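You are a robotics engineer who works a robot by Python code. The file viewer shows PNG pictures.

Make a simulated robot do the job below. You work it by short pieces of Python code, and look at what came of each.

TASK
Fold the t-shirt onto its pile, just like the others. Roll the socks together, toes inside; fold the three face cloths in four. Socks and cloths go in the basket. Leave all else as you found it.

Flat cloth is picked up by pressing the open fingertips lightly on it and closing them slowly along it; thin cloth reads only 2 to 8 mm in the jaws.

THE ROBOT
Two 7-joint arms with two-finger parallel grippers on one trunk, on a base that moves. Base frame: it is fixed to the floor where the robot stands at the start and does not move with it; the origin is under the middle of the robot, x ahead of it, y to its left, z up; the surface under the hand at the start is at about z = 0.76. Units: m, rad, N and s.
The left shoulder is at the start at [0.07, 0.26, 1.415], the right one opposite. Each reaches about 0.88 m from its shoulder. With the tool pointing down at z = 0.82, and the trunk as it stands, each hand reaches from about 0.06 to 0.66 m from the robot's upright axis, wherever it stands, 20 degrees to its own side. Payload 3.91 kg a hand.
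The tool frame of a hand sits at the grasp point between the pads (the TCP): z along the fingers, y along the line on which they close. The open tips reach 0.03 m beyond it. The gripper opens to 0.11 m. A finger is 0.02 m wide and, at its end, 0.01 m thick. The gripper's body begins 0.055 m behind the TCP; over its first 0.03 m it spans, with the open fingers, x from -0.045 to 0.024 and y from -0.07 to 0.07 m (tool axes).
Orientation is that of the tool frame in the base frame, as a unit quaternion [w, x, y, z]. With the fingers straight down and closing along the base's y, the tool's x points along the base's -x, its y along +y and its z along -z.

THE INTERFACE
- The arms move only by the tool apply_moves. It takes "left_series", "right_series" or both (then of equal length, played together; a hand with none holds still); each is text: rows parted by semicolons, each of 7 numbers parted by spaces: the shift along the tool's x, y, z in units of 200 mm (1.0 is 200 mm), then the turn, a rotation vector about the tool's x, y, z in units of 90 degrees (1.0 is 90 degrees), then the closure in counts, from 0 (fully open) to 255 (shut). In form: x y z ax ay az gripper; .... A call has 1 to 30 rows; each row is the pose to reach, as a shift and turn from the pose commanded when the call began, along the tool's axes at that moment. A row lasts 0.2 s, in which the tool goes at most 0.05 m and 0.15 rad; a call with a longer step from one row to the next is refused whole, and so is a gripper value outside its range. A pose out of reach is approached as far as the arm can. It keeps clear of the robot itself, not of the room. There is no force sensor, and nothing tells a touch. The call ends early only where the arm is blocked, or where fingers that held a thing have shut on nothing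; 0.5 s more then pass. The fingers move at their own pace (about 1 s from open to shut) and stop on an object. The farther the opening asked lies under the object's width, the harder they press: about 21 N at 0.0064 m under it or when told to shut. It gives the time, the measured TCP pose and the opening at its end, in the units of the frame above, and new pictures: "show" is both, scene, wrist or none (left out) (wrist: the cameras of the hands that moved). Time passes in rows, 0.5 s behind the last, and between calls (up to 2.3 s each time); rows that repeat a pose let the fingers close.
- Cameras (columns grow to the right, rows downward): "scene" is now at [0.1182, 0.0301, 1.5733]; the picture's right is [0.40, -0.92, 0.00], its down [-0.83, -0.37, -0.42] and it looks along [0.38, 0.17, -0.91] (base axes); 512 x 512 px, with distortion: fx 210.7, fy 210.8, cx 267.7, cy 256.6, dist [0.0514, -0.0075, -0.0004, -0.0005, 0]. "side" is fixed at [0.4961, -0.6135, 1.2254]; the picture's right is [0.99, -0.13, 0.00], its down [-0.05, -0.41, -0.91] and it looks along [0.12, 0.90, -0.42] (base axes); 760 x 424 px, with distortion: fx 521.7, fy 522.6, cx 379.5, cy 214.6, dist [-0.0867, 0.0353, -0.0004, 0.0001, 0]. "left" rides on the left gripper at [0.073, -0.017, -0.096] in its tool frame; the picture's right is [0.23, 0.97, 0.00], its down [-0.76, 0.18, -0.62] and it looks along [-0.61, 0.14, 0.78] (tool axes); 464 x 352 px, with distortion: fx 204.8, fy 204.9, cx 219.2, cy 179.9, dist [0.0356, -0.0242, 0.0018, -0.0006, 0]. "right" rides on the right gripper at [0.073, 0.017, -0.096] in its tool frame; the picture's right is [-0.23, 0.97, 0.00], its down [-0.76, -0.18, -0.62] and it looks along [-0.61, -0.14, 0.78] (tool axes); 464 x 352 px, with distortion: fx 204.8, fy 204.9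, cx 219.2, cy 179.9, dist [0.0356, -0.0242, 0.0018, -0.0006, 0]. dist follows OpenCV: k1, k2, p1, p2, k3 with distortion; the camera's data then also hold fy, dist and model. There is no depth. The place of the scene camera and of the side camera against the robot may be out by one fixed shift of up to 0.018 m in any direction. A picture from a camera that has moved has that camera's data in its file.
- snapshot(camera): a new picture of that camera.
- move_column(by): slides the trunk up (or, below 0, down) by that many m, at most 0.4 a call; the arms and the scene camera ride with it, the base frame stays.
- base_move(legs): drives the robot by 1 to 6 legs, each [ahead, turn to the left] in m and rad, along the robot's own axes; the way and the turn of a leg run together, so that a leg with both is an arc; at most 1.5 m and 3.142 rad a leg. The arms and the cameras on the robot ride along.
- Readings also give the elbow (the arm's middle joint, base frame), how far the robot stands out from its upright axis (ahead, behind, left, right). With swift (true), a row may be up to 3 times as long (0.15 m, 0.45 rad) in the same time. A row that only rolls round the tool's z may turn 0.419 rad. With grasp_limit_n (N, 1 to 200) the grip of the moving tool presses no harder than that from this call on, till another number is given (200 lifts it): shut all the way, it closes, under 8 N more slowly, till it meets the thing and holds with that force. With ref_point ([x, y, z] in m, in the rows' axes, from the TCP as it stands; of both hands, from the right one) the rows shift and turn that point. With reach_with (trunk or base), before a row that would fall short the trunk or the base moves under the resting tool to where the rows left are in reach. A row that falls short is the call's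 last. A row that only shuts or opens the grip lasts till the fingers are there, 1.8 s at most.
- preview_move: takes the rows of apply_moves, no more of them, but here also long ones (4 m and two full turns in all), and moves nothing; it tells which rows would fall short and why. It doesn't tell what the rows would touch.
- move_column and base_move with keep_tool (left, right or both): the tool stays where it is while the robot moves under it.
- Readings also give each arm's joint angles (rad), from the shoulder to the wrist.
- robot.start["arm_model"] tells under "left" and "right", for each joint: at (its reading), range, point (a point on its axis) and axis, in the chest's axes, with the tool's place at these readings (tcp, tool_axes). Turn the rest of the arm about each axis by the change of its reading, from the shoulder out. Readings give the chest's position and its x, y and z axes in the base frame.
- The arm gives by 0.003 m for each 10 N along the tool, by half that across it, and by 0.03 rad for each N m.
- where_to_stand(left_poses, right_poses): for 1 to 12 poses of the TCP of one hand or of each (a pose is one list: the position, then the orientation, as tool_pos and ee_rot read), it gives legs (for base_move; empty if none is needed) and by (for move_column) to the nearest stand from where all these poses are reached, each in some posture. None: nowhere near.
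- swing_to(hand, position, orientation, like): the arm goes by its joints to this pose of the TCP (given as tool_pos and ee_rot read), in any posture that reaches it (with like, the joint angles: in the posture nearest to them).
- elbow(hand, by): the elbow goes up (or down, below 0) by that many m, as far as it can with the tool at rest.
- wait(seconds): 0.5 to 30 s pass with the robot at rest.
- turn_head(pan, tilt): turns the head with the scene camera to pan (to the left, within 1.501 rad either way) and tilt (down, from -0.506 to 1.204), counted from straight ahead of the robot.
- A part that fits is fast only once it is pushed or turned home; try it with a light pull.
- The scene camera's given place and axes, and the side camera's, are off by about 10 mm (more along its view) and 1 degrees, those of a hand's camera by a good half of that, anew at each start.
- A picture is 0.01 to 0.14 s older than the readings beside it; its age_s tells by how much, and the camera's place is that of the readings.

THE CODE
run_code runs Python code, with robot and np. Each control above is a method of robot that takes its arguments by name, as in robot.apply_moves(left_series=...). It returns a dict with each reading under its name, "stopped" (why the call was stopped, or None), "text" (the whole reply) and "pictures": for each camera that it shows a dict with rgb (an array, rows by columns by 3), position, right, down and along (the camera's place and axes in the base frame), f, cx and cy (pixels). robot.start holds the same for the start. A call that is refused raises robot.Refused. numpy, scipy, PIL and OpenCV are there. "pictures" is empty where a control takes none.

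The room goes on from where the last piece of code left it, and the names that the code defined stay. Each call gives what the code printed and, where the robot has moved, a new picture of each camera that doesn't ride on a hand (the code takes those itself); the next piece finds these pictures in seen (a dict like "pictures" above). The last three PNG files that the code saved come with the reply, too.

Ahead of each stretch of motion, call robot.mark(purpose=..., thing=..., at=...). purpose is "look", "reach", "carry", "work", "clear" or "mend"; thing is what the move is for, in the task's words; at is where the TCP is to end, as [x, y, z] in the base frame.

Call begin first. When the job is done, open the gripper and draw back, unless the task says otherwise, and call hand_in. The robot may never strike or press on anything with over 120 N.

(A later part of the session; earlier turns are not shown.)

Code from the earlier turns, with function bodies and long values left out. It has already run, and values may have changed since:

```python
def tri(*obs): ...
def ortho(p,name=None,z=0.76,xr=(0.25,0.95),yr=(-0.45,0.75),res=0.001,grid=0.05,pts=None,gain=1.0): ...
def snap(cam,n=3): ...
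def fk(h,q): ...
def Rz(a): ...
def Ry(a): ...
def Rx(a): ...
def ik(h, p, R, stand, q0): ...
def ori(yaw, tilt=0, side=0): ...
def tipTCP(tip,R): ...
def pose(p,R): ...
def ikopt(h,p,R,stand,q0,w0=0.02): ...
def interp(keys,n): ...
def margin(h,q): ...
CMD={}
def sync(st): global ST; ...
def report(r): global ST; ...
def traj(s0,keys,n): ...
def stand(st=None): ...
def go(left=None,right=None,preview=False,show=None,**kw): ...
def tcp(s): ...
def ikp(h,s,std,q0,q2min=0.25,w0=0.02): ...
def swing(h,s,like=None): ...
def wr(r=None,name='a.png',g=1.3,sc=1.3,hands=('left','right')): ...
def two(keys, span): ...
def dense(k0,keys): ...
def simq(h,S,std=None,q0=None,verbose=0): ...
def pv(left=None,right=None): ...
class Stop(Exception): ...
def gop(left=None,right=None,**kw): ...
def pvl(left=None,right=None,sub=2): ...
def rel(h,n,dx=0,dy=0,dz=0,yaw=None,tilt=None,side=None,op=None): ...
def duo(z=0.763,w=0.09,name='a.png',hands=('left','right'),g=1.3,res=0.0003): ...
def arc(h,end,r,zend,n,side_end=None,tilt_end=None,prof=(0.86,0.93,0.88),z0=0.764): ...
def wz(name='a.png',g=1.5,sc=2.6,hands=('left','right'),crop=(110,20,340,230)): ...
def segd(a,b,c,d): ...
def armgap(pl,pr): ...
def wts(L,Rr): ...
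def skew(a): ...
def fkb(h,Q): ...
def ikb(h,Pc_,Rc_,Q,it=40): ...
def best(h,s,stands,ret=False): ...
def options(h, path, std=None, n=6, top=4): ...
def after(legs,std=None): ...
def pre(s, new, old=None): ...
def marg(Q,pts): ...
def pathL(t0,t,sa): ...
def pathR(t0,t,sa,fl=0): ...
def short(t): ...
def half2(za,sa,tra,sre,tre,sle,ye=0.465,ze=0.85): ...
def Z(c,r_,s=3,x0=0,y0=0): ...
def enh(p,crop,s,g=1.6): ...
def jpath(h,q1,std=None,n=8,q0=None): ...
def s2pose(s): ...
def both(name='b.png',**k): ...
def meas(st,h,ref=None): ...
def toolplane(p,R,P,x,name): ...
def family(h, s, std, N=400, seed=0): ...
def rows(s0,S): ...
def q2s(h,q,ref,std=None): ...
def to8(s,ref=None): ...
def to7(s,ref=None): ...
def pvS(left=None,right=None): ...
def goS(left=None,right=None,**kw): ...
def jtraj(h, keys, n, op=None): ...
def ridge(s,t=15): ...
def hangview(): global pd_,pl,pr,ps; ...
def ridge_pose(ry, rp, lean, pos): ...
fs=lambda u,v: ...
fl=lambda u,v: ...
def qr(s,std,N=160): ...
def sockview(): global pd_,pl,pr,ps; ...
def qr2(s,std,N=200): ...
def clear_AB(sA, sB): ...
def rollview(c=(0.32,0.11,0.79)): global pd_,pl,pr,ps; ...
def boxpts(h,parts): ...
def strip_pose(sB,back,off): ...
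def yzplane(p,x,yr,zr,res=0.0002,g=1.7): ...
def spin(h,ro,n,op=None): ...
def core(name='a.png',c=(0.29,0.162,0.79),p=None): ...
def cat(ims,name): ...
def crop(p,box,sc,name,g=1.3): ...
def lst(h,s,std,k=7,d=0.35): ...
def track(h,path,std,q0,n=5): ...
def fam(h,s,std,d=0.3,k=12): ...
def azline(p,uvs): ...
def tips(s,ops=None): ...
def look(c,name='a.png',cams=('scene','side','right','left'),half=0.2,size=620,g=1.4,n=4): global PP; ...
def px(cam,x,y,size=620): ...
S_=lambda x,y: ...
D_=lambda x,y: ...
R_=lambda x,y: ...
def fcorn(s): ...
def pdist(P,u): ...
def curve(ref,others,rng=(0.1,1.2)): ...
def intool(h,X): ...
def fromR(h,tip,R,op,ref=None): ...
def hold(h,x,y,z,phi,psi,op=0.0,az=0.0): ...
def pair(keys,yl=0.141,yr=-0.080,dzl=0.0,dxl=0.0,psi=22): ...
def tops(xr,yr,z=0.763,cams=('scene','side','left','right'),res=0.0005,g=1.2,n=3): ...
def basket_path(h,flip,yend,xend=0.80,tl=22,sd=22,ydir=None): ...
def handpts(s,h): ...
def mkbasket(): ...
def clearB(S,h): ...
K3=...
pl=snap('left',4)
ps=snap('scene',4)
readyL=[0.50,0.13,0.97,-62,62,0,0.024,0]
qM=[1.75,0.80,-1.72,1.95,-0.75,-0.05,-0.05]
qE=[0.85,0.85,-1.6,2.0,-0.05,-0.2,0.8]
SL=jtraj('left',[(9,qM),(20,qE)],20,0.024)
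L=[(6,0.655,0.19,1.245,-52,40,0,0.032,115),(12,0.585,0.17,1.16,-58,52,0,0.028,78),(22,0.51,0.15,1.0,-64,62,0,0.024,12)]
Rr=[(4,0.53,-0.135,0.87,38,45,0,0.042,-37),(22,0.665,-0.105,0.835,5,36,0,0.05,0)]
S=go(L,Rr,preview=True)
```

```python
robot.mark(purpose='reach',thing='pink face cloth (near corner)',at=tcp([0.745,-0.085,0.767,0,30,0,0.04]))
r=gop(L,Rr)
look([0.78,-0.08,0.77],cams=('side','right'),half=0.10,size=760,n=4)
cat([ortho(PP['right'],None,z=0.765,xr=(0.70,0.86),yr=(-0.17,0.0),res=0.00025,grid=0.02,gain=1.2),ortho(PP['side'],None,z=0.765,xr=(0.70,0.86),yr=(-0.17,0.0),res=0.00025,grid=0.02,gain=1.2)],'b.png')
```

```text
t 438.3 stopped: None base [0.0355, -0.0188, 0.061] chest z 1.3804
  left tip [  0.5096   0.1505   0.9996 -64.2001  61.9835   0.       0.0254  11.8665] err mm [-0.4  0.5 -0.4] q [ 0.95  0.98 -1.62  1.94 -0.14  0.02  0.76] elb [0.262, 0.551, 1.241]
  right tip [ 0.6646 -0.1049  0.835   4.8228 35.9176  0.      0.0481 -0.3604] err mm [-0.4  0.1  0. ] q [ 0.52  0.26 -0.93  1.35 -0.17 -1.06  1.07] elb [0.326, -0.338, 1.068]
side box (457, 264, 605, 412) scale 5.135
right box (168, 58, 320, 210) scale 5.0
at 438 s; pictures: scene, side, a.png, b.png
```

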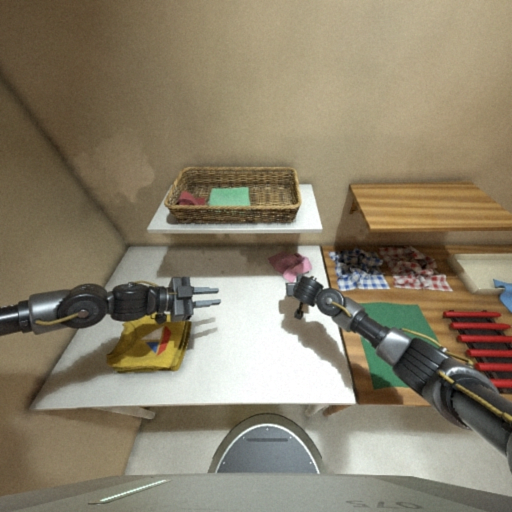

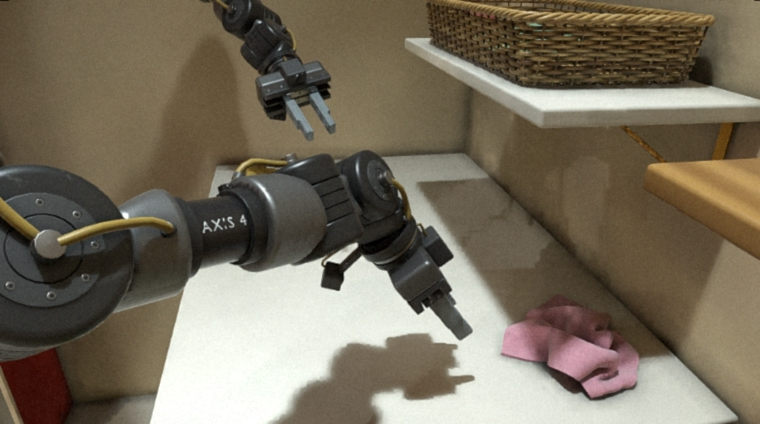

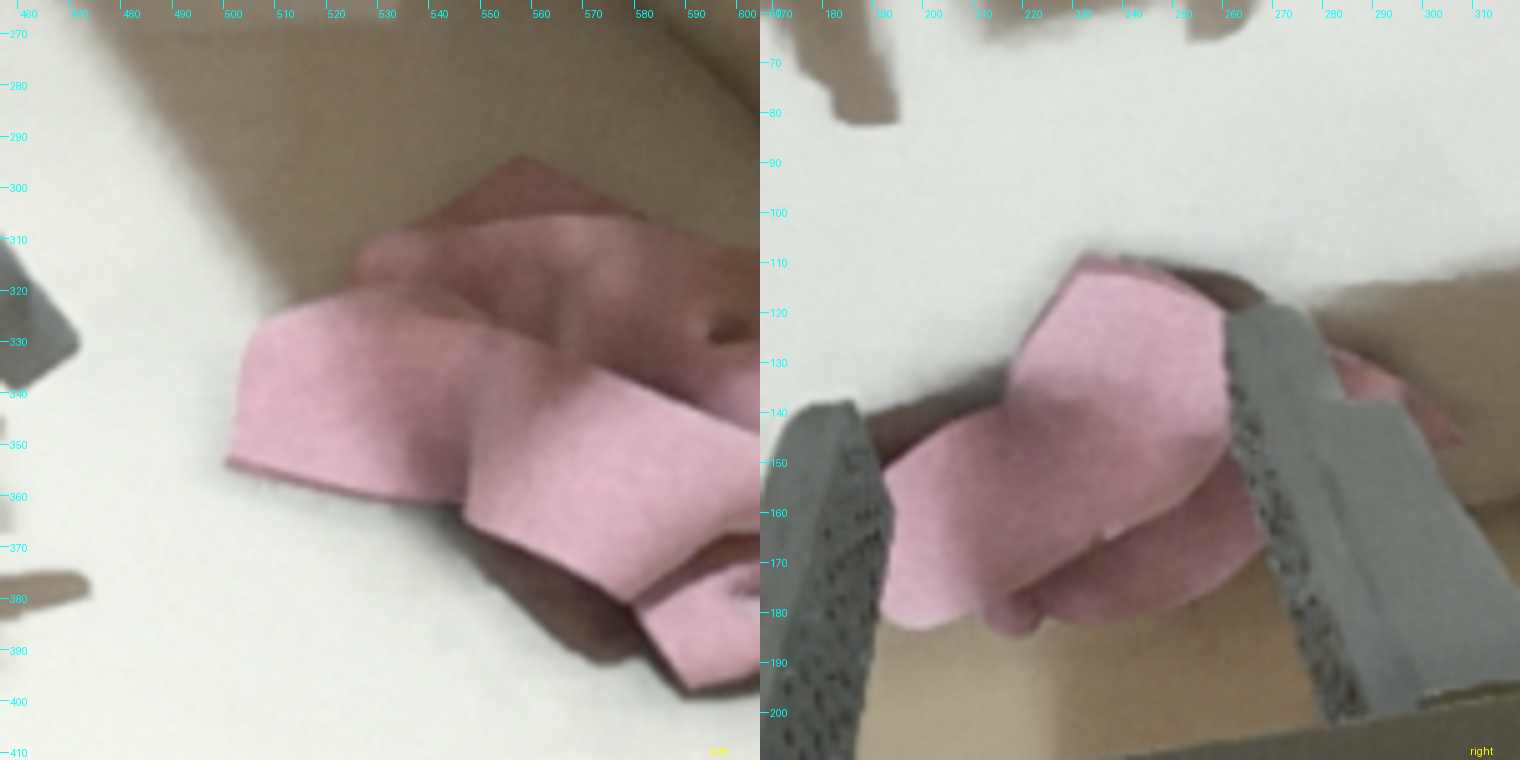

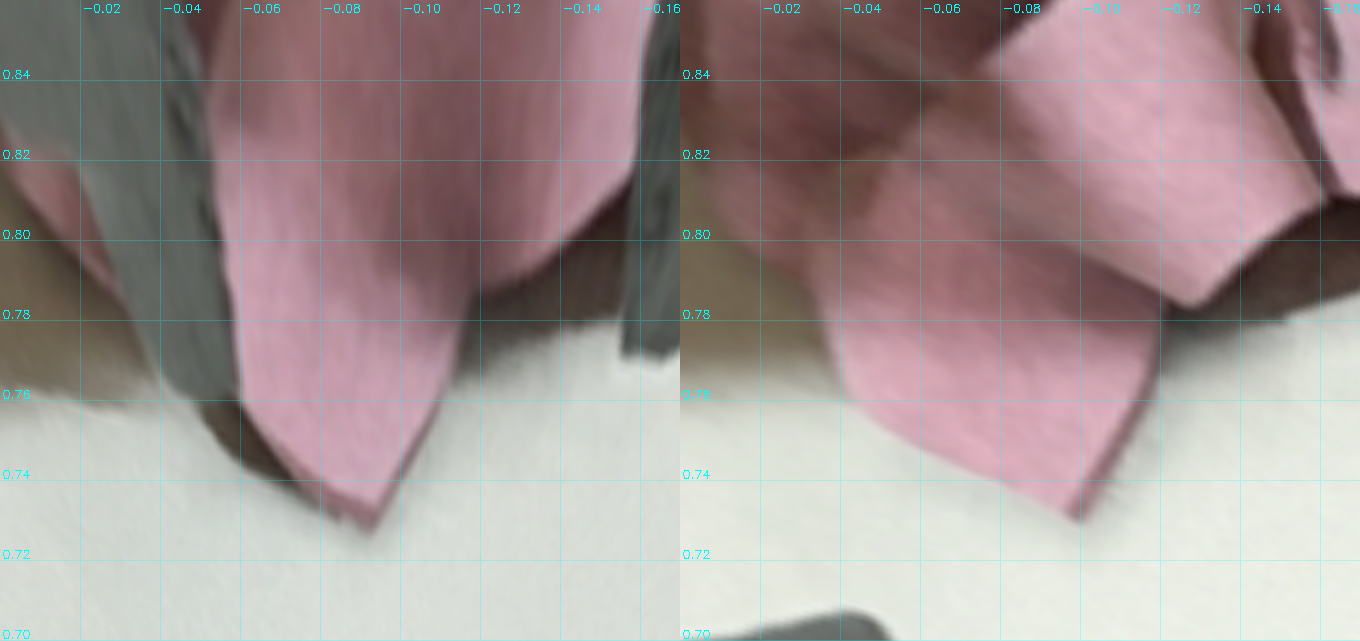

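```python
G=[0.750,-0.088,0.7650,16,32,0,0.058,0]
Rr=[(5,0.735,-0.092,0.792,15,33,0,0.058,0),(9,*G)]
S=traj(CMD['right'],Rr,9);Q=simq('right',S,verbose=9);print(np.round(clearB(S,'right'),3))
pts,_,_=fkb('right',Q[-1:]);st=stand();print(np.round(pts[0]@Rz(st[2]).T+[st[0],st[1],st[3]],3)[3:])
r=gop(right=Rr)
wz('a.png',hands=('right',),sc=4)
```

```text
r 9 [ 0.82 -0.13 -0.53  0.18 -0.14 -0.42  0.42] 0.0 elb [ 0.41 -0.2   1.15] wr [ 0.64 -0.12  0.95]
[0.121 0.108 0.094 0.082 0.076 0.075 0.077 0.08  0.082]
[[ 0.408 -0.195  1.146]
 [ 0.582 -0.149  0.996]
 [ 0.638 -0.12   0.952]
 [ 0.666 -0.112  0.905]
 [ 0.735 -0.092  0.791]]
t 440.5 stopped: None base [0.0355, -0.0188, 0.061] chest z 1.3791
  left tip [  0.5092   0.1507   0.9997 -64.2038  62.0352   0.       0.0254  11.9681] err mm [-0.8  0.7 -0.3] q [ 0.95  0.98 -1.62  1.94 -0.14  0.02  0.76] elb [0.262, 0.551, 1.241]
  right tip [ 0.7501 -0.0872  0.7662 15.6714 31.9849  0.      0.056  -0.2347] err mm [0.1 0.8 1.2] q [ 0.85 -0.11 -0.75  0.17 -0.22 -0.38  0.66] elb [0.412, -0.195, 1.15]
at 441 s; pictures: scene, side, a.png
```

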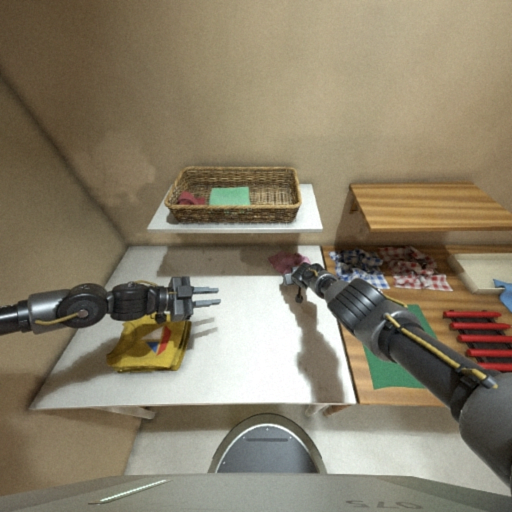

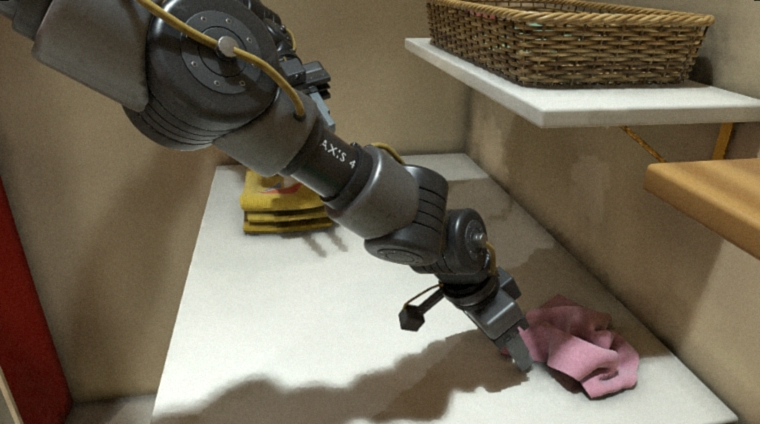

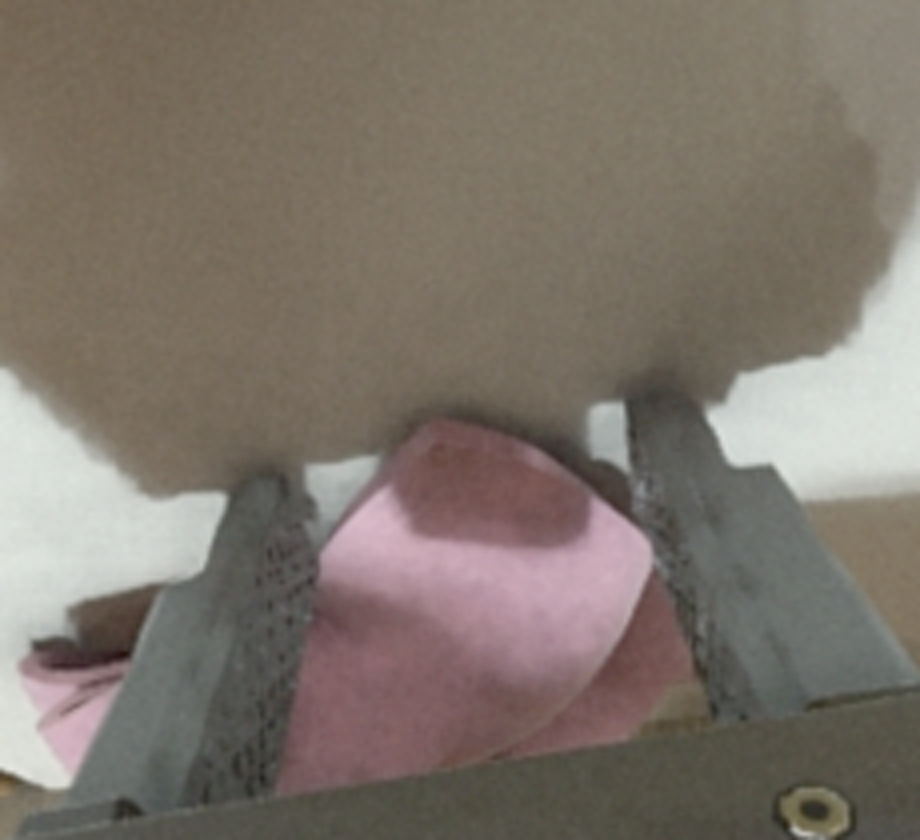

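```python
r=gop(right=[(1,0.751,-0.088,0.7648,16,32,0,0.05,0),(6,0.751,-0.089,0.7648,16,32,0,0.004,0),(8,0.751,-0.089,0.765,16,32,0,0.0,0)]);print(r['right_opening'])
wz('a.png',hands=('right',),sc=4);crop(snap('side'),(480,280,650,410),7,'b.png')
```

```text
t 444.1 stopped: None base [0.0355, -0.0188, 0.061] chest z 1.3794
  left tip [  0.509    0.1506   0.9998 -64.2038  62.0352   0.       0.0254  11.9681] err mm [-1.   0.6 -0.2] q [ 0.95  0.98 -1.62  1.94 -0.14  0.02  0.76] elb [0.262, 0.551, 1.241]
  right tip [ 0.7505 -0.0883  0.7661 16.0331 32.2648  0.      0.0047  0.1104] err mm [-0.5  0.7  1.1] q [ 0.8  -0.1  -0.62  0.26 -0.18 -0.44  0.53] elb [0.404, -0.205, 1.137]
0.0047
at 444 s; pictures: scene, side, a.png, b.png
```

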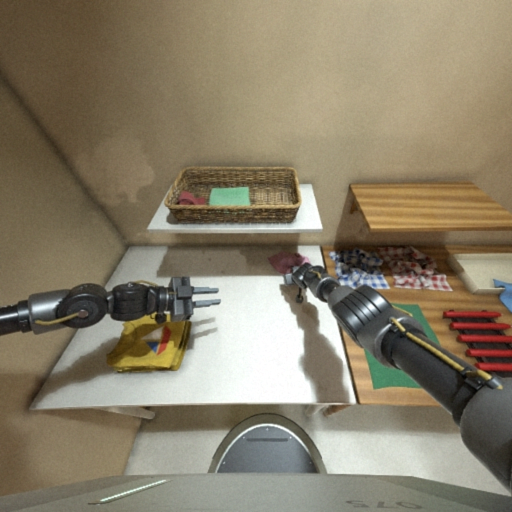

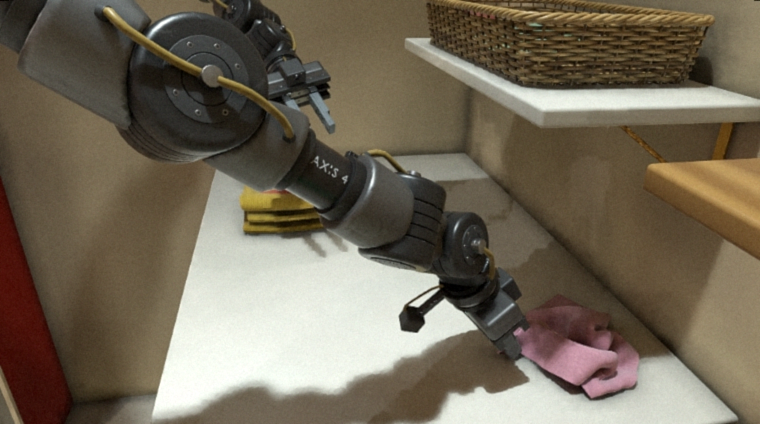

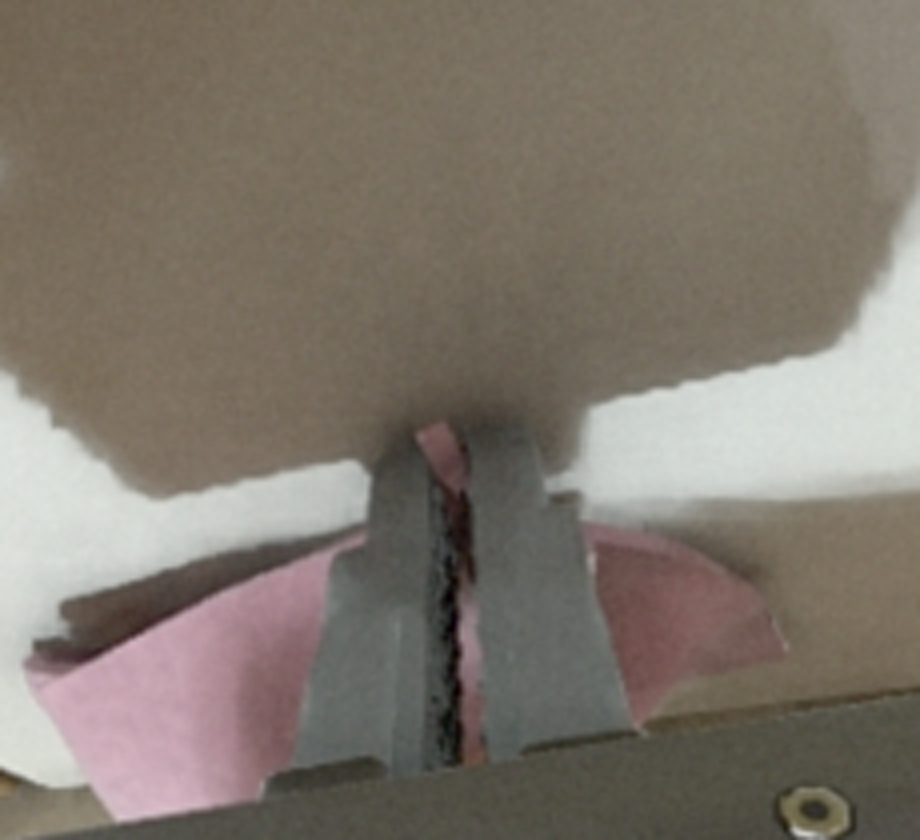

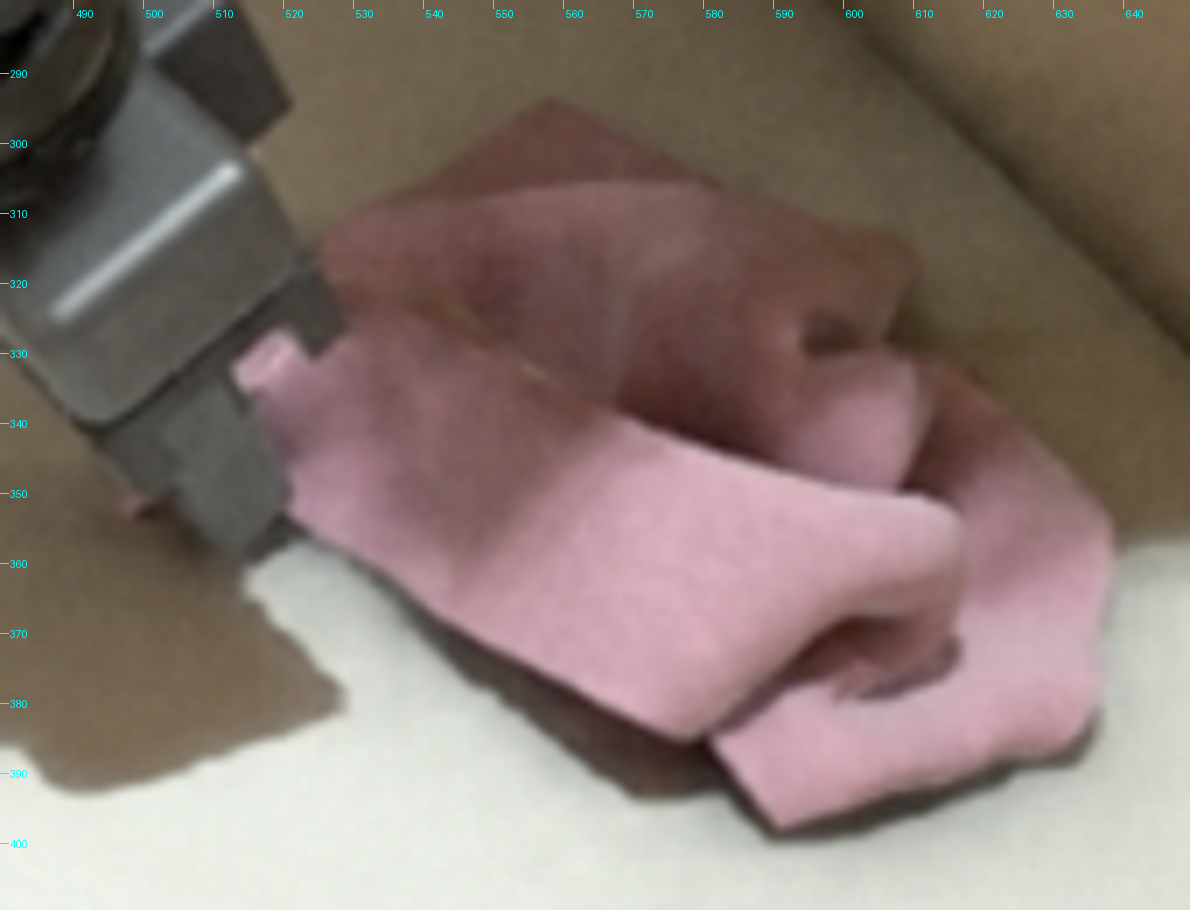

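```python
Rr=[(2,0.735,-0.089,0.781,17,33,0,0,-2),(7,0.63,-0.085,0.85,24,40,0,0,-30),(13,0.56,-0.088,0.97,35,52,0,0,-75),(19,0.535,-0.09,1.075,43,60,0,0,-118),(24,0.53,-0.09,1.112,45,62,0,0,-138)]
S=go(None,Rr,preview=True)['right'];Q=simq('right',S,verbose=4);print(np.round(clearB(S,'right').min(),3),min(clear_AB(a,CMD['left']) for a in S))
robot.mark(purpose='work',thing='pink face cloth (lift by one corner to open it)',at=tcp(Rr[-1][1:]))
r=gop(right=Rr);print(r['right_opening'])
```

```text
right max step [0.029 0.167]
every row is in reach
r 4 [ 0.55  0.17 -0.77  1.07 -0.28 -0.79  0.6 ] 0.0 elb [ 0.34 -0.3   1.07] wr [ 0.58 -0.13  0.98]
r 8 [ 0.48  0.43 -1.    1.63 -0.28 -0.91  0.37] 0.0 elb [ 0.31 -0.4   1.07] wr [ 0.48 -0.15  1.03]
r 12 [ 0.57  0.64 -1.2   1.98 -0.18 -0.92 -0.09] 0.0 elb [ 0.31 -0.47  1.12] wr [ 0.43 -0.18  1.09]
r 16 [ 0.69  0.77 -1.27  2.2  -0.19 -0.89 -0.55] 0.0 elb [ 0.33 -0.51  1.16] wr [ 0.4  -0.21  1.15]
r 20 [ 0.8   0.84 -1.27  2.32 -0.28 -0.86 -0.87] 0.0 elb [ 0.34 -0.53  1.19] wr [ 0.39 -0.22  1.19]
r 24 [ 0.87  0.86 -1.27  2.37 -0.35 -0.85 -1.04] 0.0 elb [ 0.35 -0.53  1.21] wr [ 0.39 -0.23  1.22]
0.08 0.2552132977539008
Traceback (most recent call last):
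  File "code239", line 5, in <module>
    r=gop(right=Rr);print(r['right_opening'])
  File "code24", line 13, in gop
    if t!='every row is in reach': raise Stop(t)
                                   ^^^^^^^^^^^^^
Stop: step too long right [0.029 0.167]
at 444 s; pictures: scene, side
```

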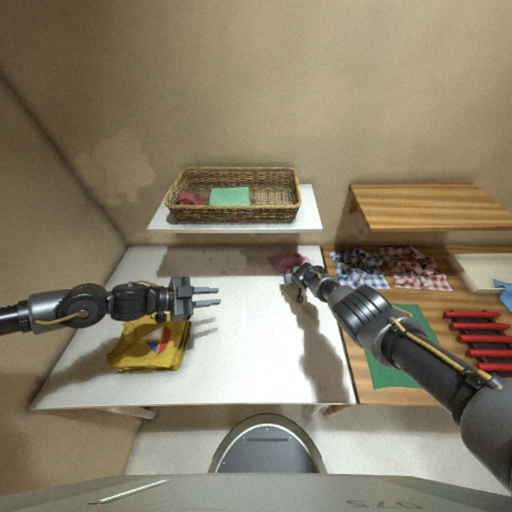

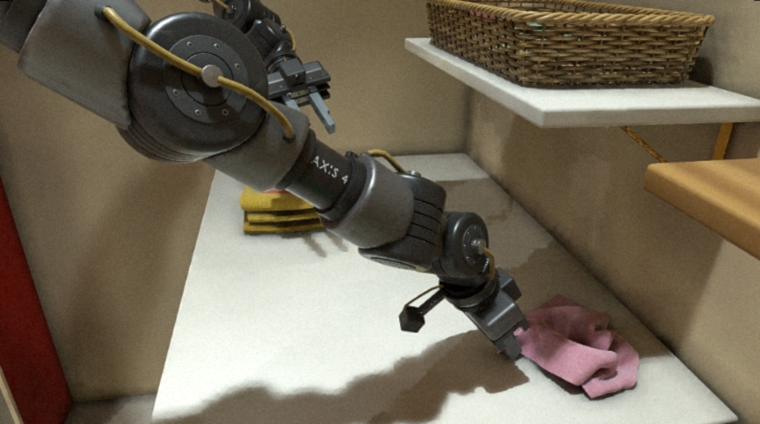

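```python
look([0.53,-0.06,0.93],cams=('scene','side','left','right'),half=0.18,size=760,n=1)
```

```text
scene box (233, 250, 341, 358) scale 7.037
side box (194, 88, 494, 388) scale 2.533
left box (59, -15, 287, 213) scale 3.333
right box (-200, -200, 200, 200) scale 1.9
at 444 s; pictures: a.png, b.png
```

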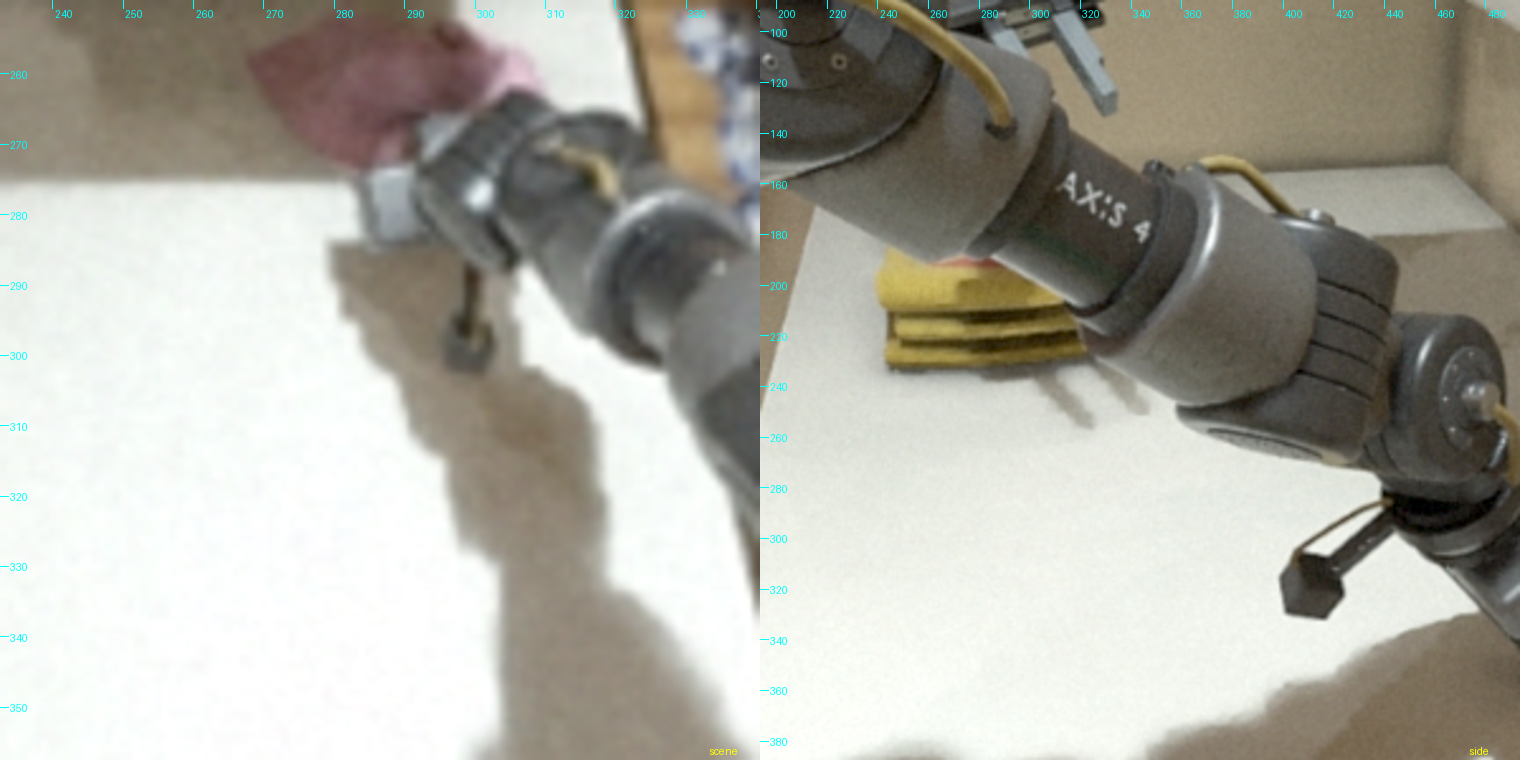

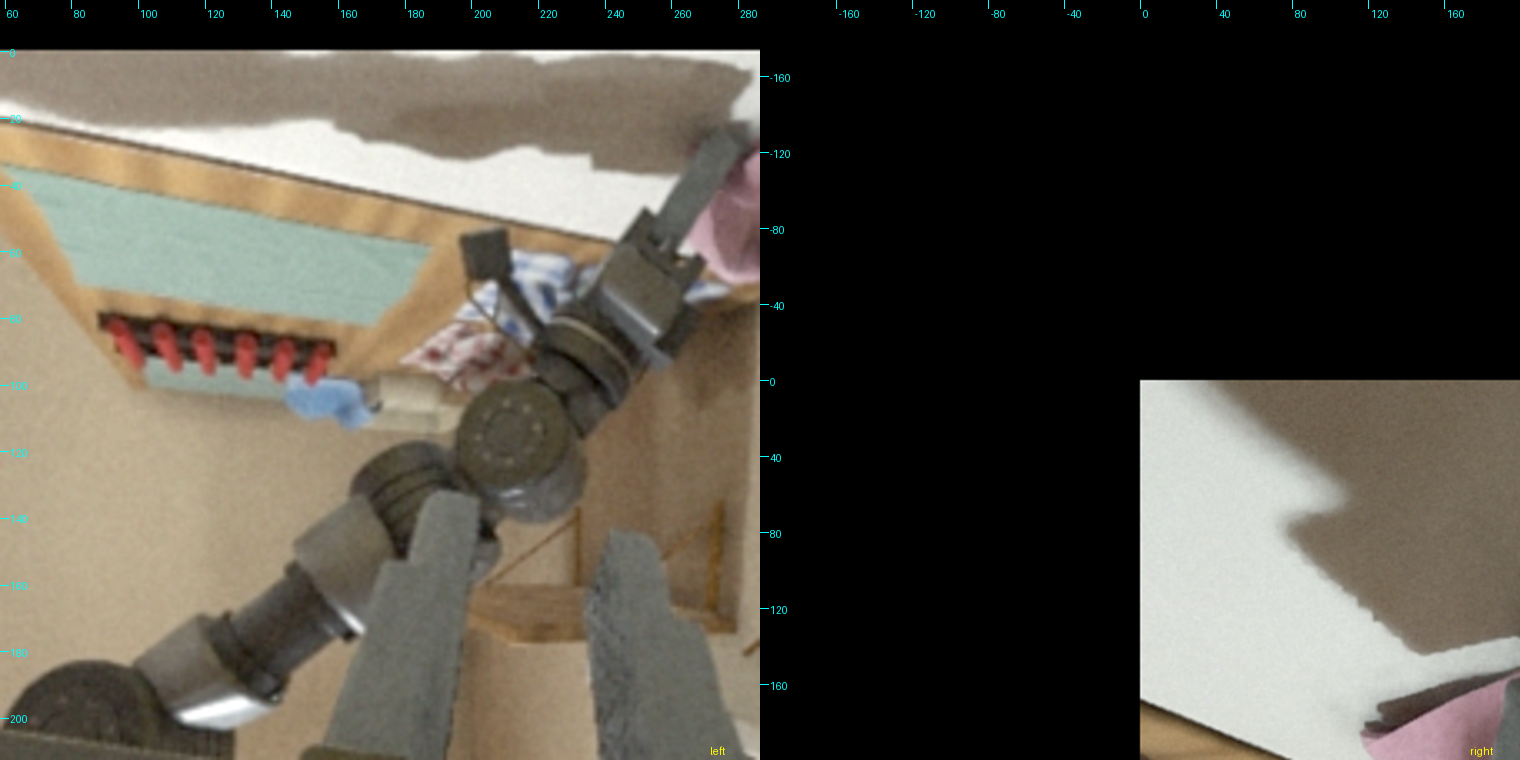

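```python
Rr=[(2,0.735,-0.089,0.781,17,33,0,0,-2),(8,0.63,-0.085,0.85,24,40,0,0,-32),(15,0.56,-0.088,0.97,35,52,0,0,-76),(22,0.535,-0.09,1.075,43,60,0,0,-119),(27,0.53,-0.09,1.112,45,62,0,0,-138)]
r=gop(right=Rr);print(r['right_opening'])
```

```text
t 449.9 stopped: None base [0.0355, -0.0188, 0.061] chest z 1.3793
  left tip [  0.5096   0.1504   0.9995 -64.2038  62.0352   0.       0.0254  11.9681] err mm [-0.4  0.4 -0.5] q [ 0.95  0.98 -1.62  1.94 -0.14  0.02  0.76] elb [0.262, 0.551, 1.241]
  right tip [   0.5293   -0.0896    1.1121   45.0261   61.8442    0.        0.0048 -138.1821] err mm [-0.7  0.4  0.1] q [ 0.81  0.85 -1.17  2.38 -0.44 -0.86 -1.02] elb [0.341, -0.528, 1.2]
0.0048
at 450 s; pictures: scene, side
```

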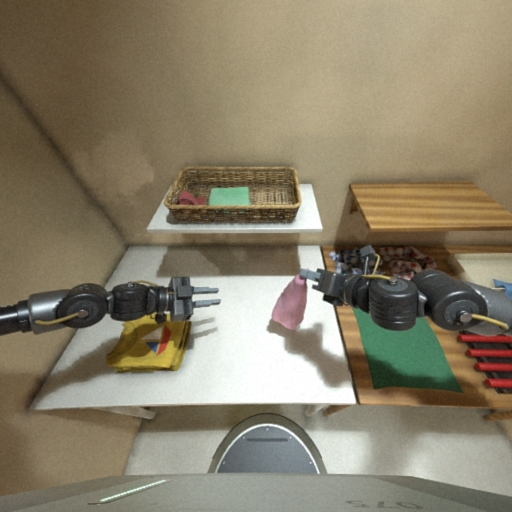

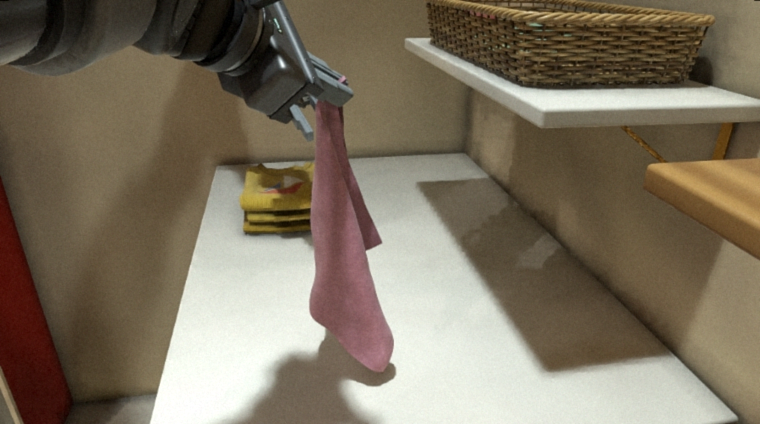

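```python
look([0.53,-0.06,0.93],cams=('scene','side','left','right'),half=0.18,size=760,n=1)
```

```text
scene box (233, 250, 341, 358) scale 7.037
side box (194, 88, 494, 388) scale 2.533
left box (58, -15, 286, 213) scale 3.333
right box (174, 46, 430, 302) scale 2.969
at 455 s; pictures: a.png, b.png
```

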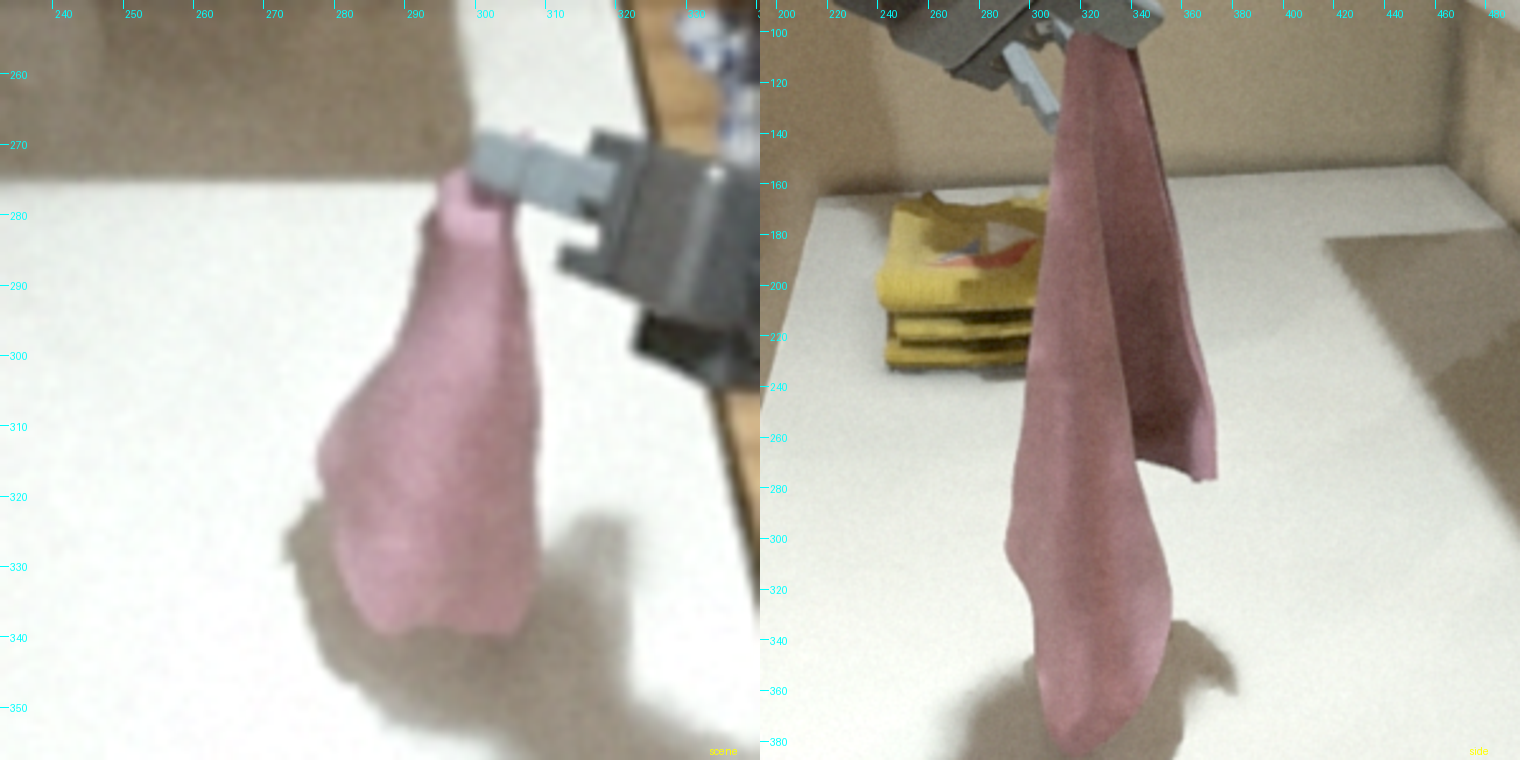

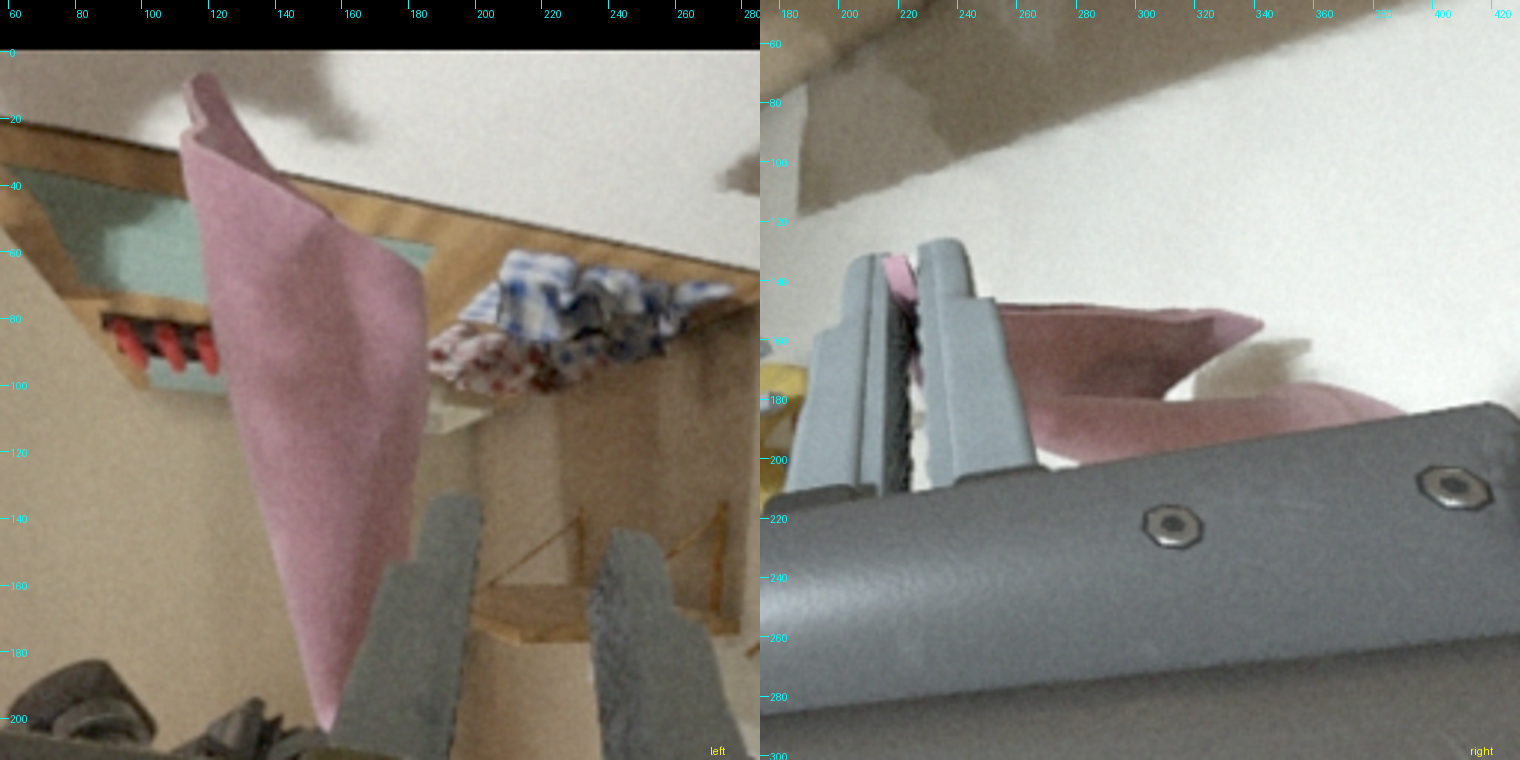

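```python
print(tri(D_(1215,478),px('right',1262,325,760)))
for tg in ([0.555,-0.02,1.11,18,58,0,0,-62],[0.56,0.0,1.11,28,62,0,0,-45]):
    Rr=[(16,*tg)];S=traj(CMD['right'],Rr,16);Q=simq('right',S,verbose=8);print(pv(right=Rr),clearB(S,'right').min())
```

```text
(array([ 0.5616, -0.0973,  0.8983]), [array([ 0.8, -0.2]), array([-0. ,  0.7])])
r 8 [ 1.27  0.57 -1.66  2.35 -0.71 -1.29  0.45] 0.0 elb [ 0.45 -0.43  1.28] wr [ 0.38 -0.15  1.22]
r 16 [ 1.87 -0.27 -2.35  2.22 -1.45 -1.04  2.98] 0.007 elb [ 0.46 -0.13  1.47] wr [ 0.38 -0.08  1.23]
every row is in reach 0.1275528534152932
r 8 [ 0.83  0.63 -1.23  2.32 -0.39 -1.16 -0.14] 0.0 elb [ 0.38 -0.46  1.17] wr [ 0.39 -0.16  1.21]
r 16 [ 1.14  0.43 -1.82  2.22  0.53 -1.39  0.26] 0.0 elb [ 0.45 -0.39  1.22] wr [ 0.39 -0.09  1.21]
step too long right [0.008 0.15 ] 0.12046518511685744
at 458 s; pictures: scene, side
```

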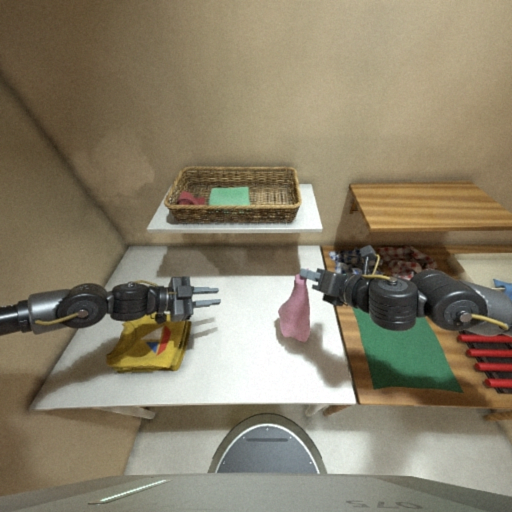

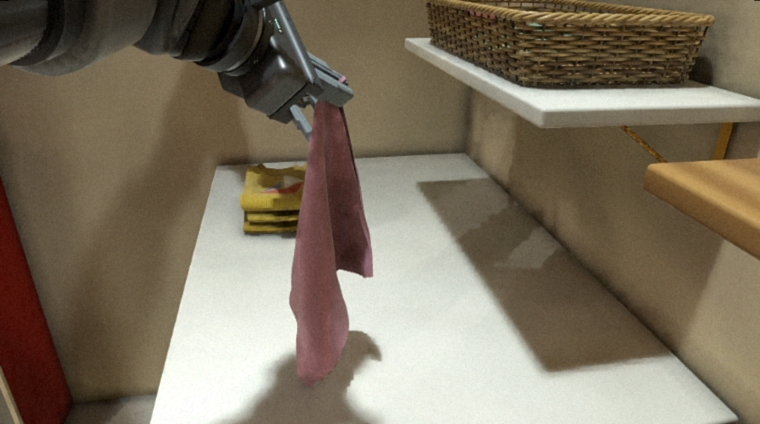

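```python
Rr=[(17,0.555,-0.02,1.108,30,64,0,0,-40),(22,0.555,-0.02,1.085,30,64,0,0,-36)]
S=traj(CMD['right'],Rr,22);Q=simq('right',S,verbose=6)
robot.mark(purpose='work',thing='pink face cloth (turn the second corner toward the left hand)',at=tcp(Rr[-1][1:]))
r=gop(right=Rr);print(r['right_opening'])
```

```text
r 6 [ 0.79  0.72 -1.2   2.35 -0.35 -1.05 -0.44] 0.0 elb [ 0.36 -0.49  1.17] wr [ 0.39 -0.19  1.21]
r 12 [ 0.58  0.51 -1.08  2.3   0.01 -1.24 -0.19] 0.0 elb [ 0.33 -0.42  1.1 ] wr [ 0.38 -0.14  1.21]
r 18 [ 0.38  0.3  -0.99  2.26  0.55 -1.24 -0.56] 0.0 elb [ 0.28 -0.35  1.04] wr [ 0.38 -0.12  1.2 ]
r 22 [ 0.35  0.32 -0.99  2.22  0.49 -1.17 -0.45] 0.0 elb [ 0.27 -0.36  1.04] wr [ 0.38 -0.12  1.18]
t 463.6 stopped: None base [0.0355, -0.0188, 0.061] chest z 1.3793
  left tip [  0.5095   0.1505   0.9995 -64.2528  61.9471   0.       0.0254  11.9191] err mm [-0.5  0.5 -0.5] q [ 0.95  0.98 -1.62  1.94 -0.14  0.02  0.76] elb [0.262, 0.551, 1.241]
  right tip [  0.5545  -0.0198   1.0856  29.7551  64.0245   0.       0.0047 -36.4626] err mm [-0.5  0.2  0.6] q [ 0.33  0.3  -0.97  2.22  0.5  -1.18 -0.49] elb [0.261, -0.355, 1.036]
0.0047
at 464 s; pictures: scene, side
```

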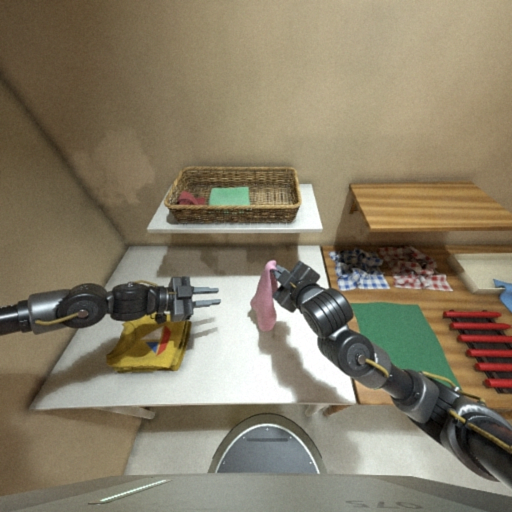

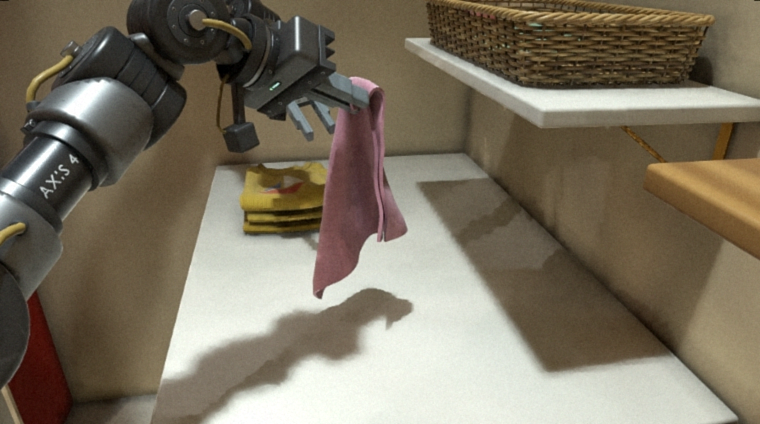

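```python
look([0.555,0.0,0.94],cams=('scene','side','left','right'),half=0.18,size=760,n=1)
```

```text
scene box (216, 242, 322, 348) scale 7.17
side box (222, 71, 498, 347) scale 2.754
left box (71, -29, 331, 231) scale 2.923
right box (127, -200, 527, 200) scale 1.9
at 464 s; pictures: a.png, b.png
```

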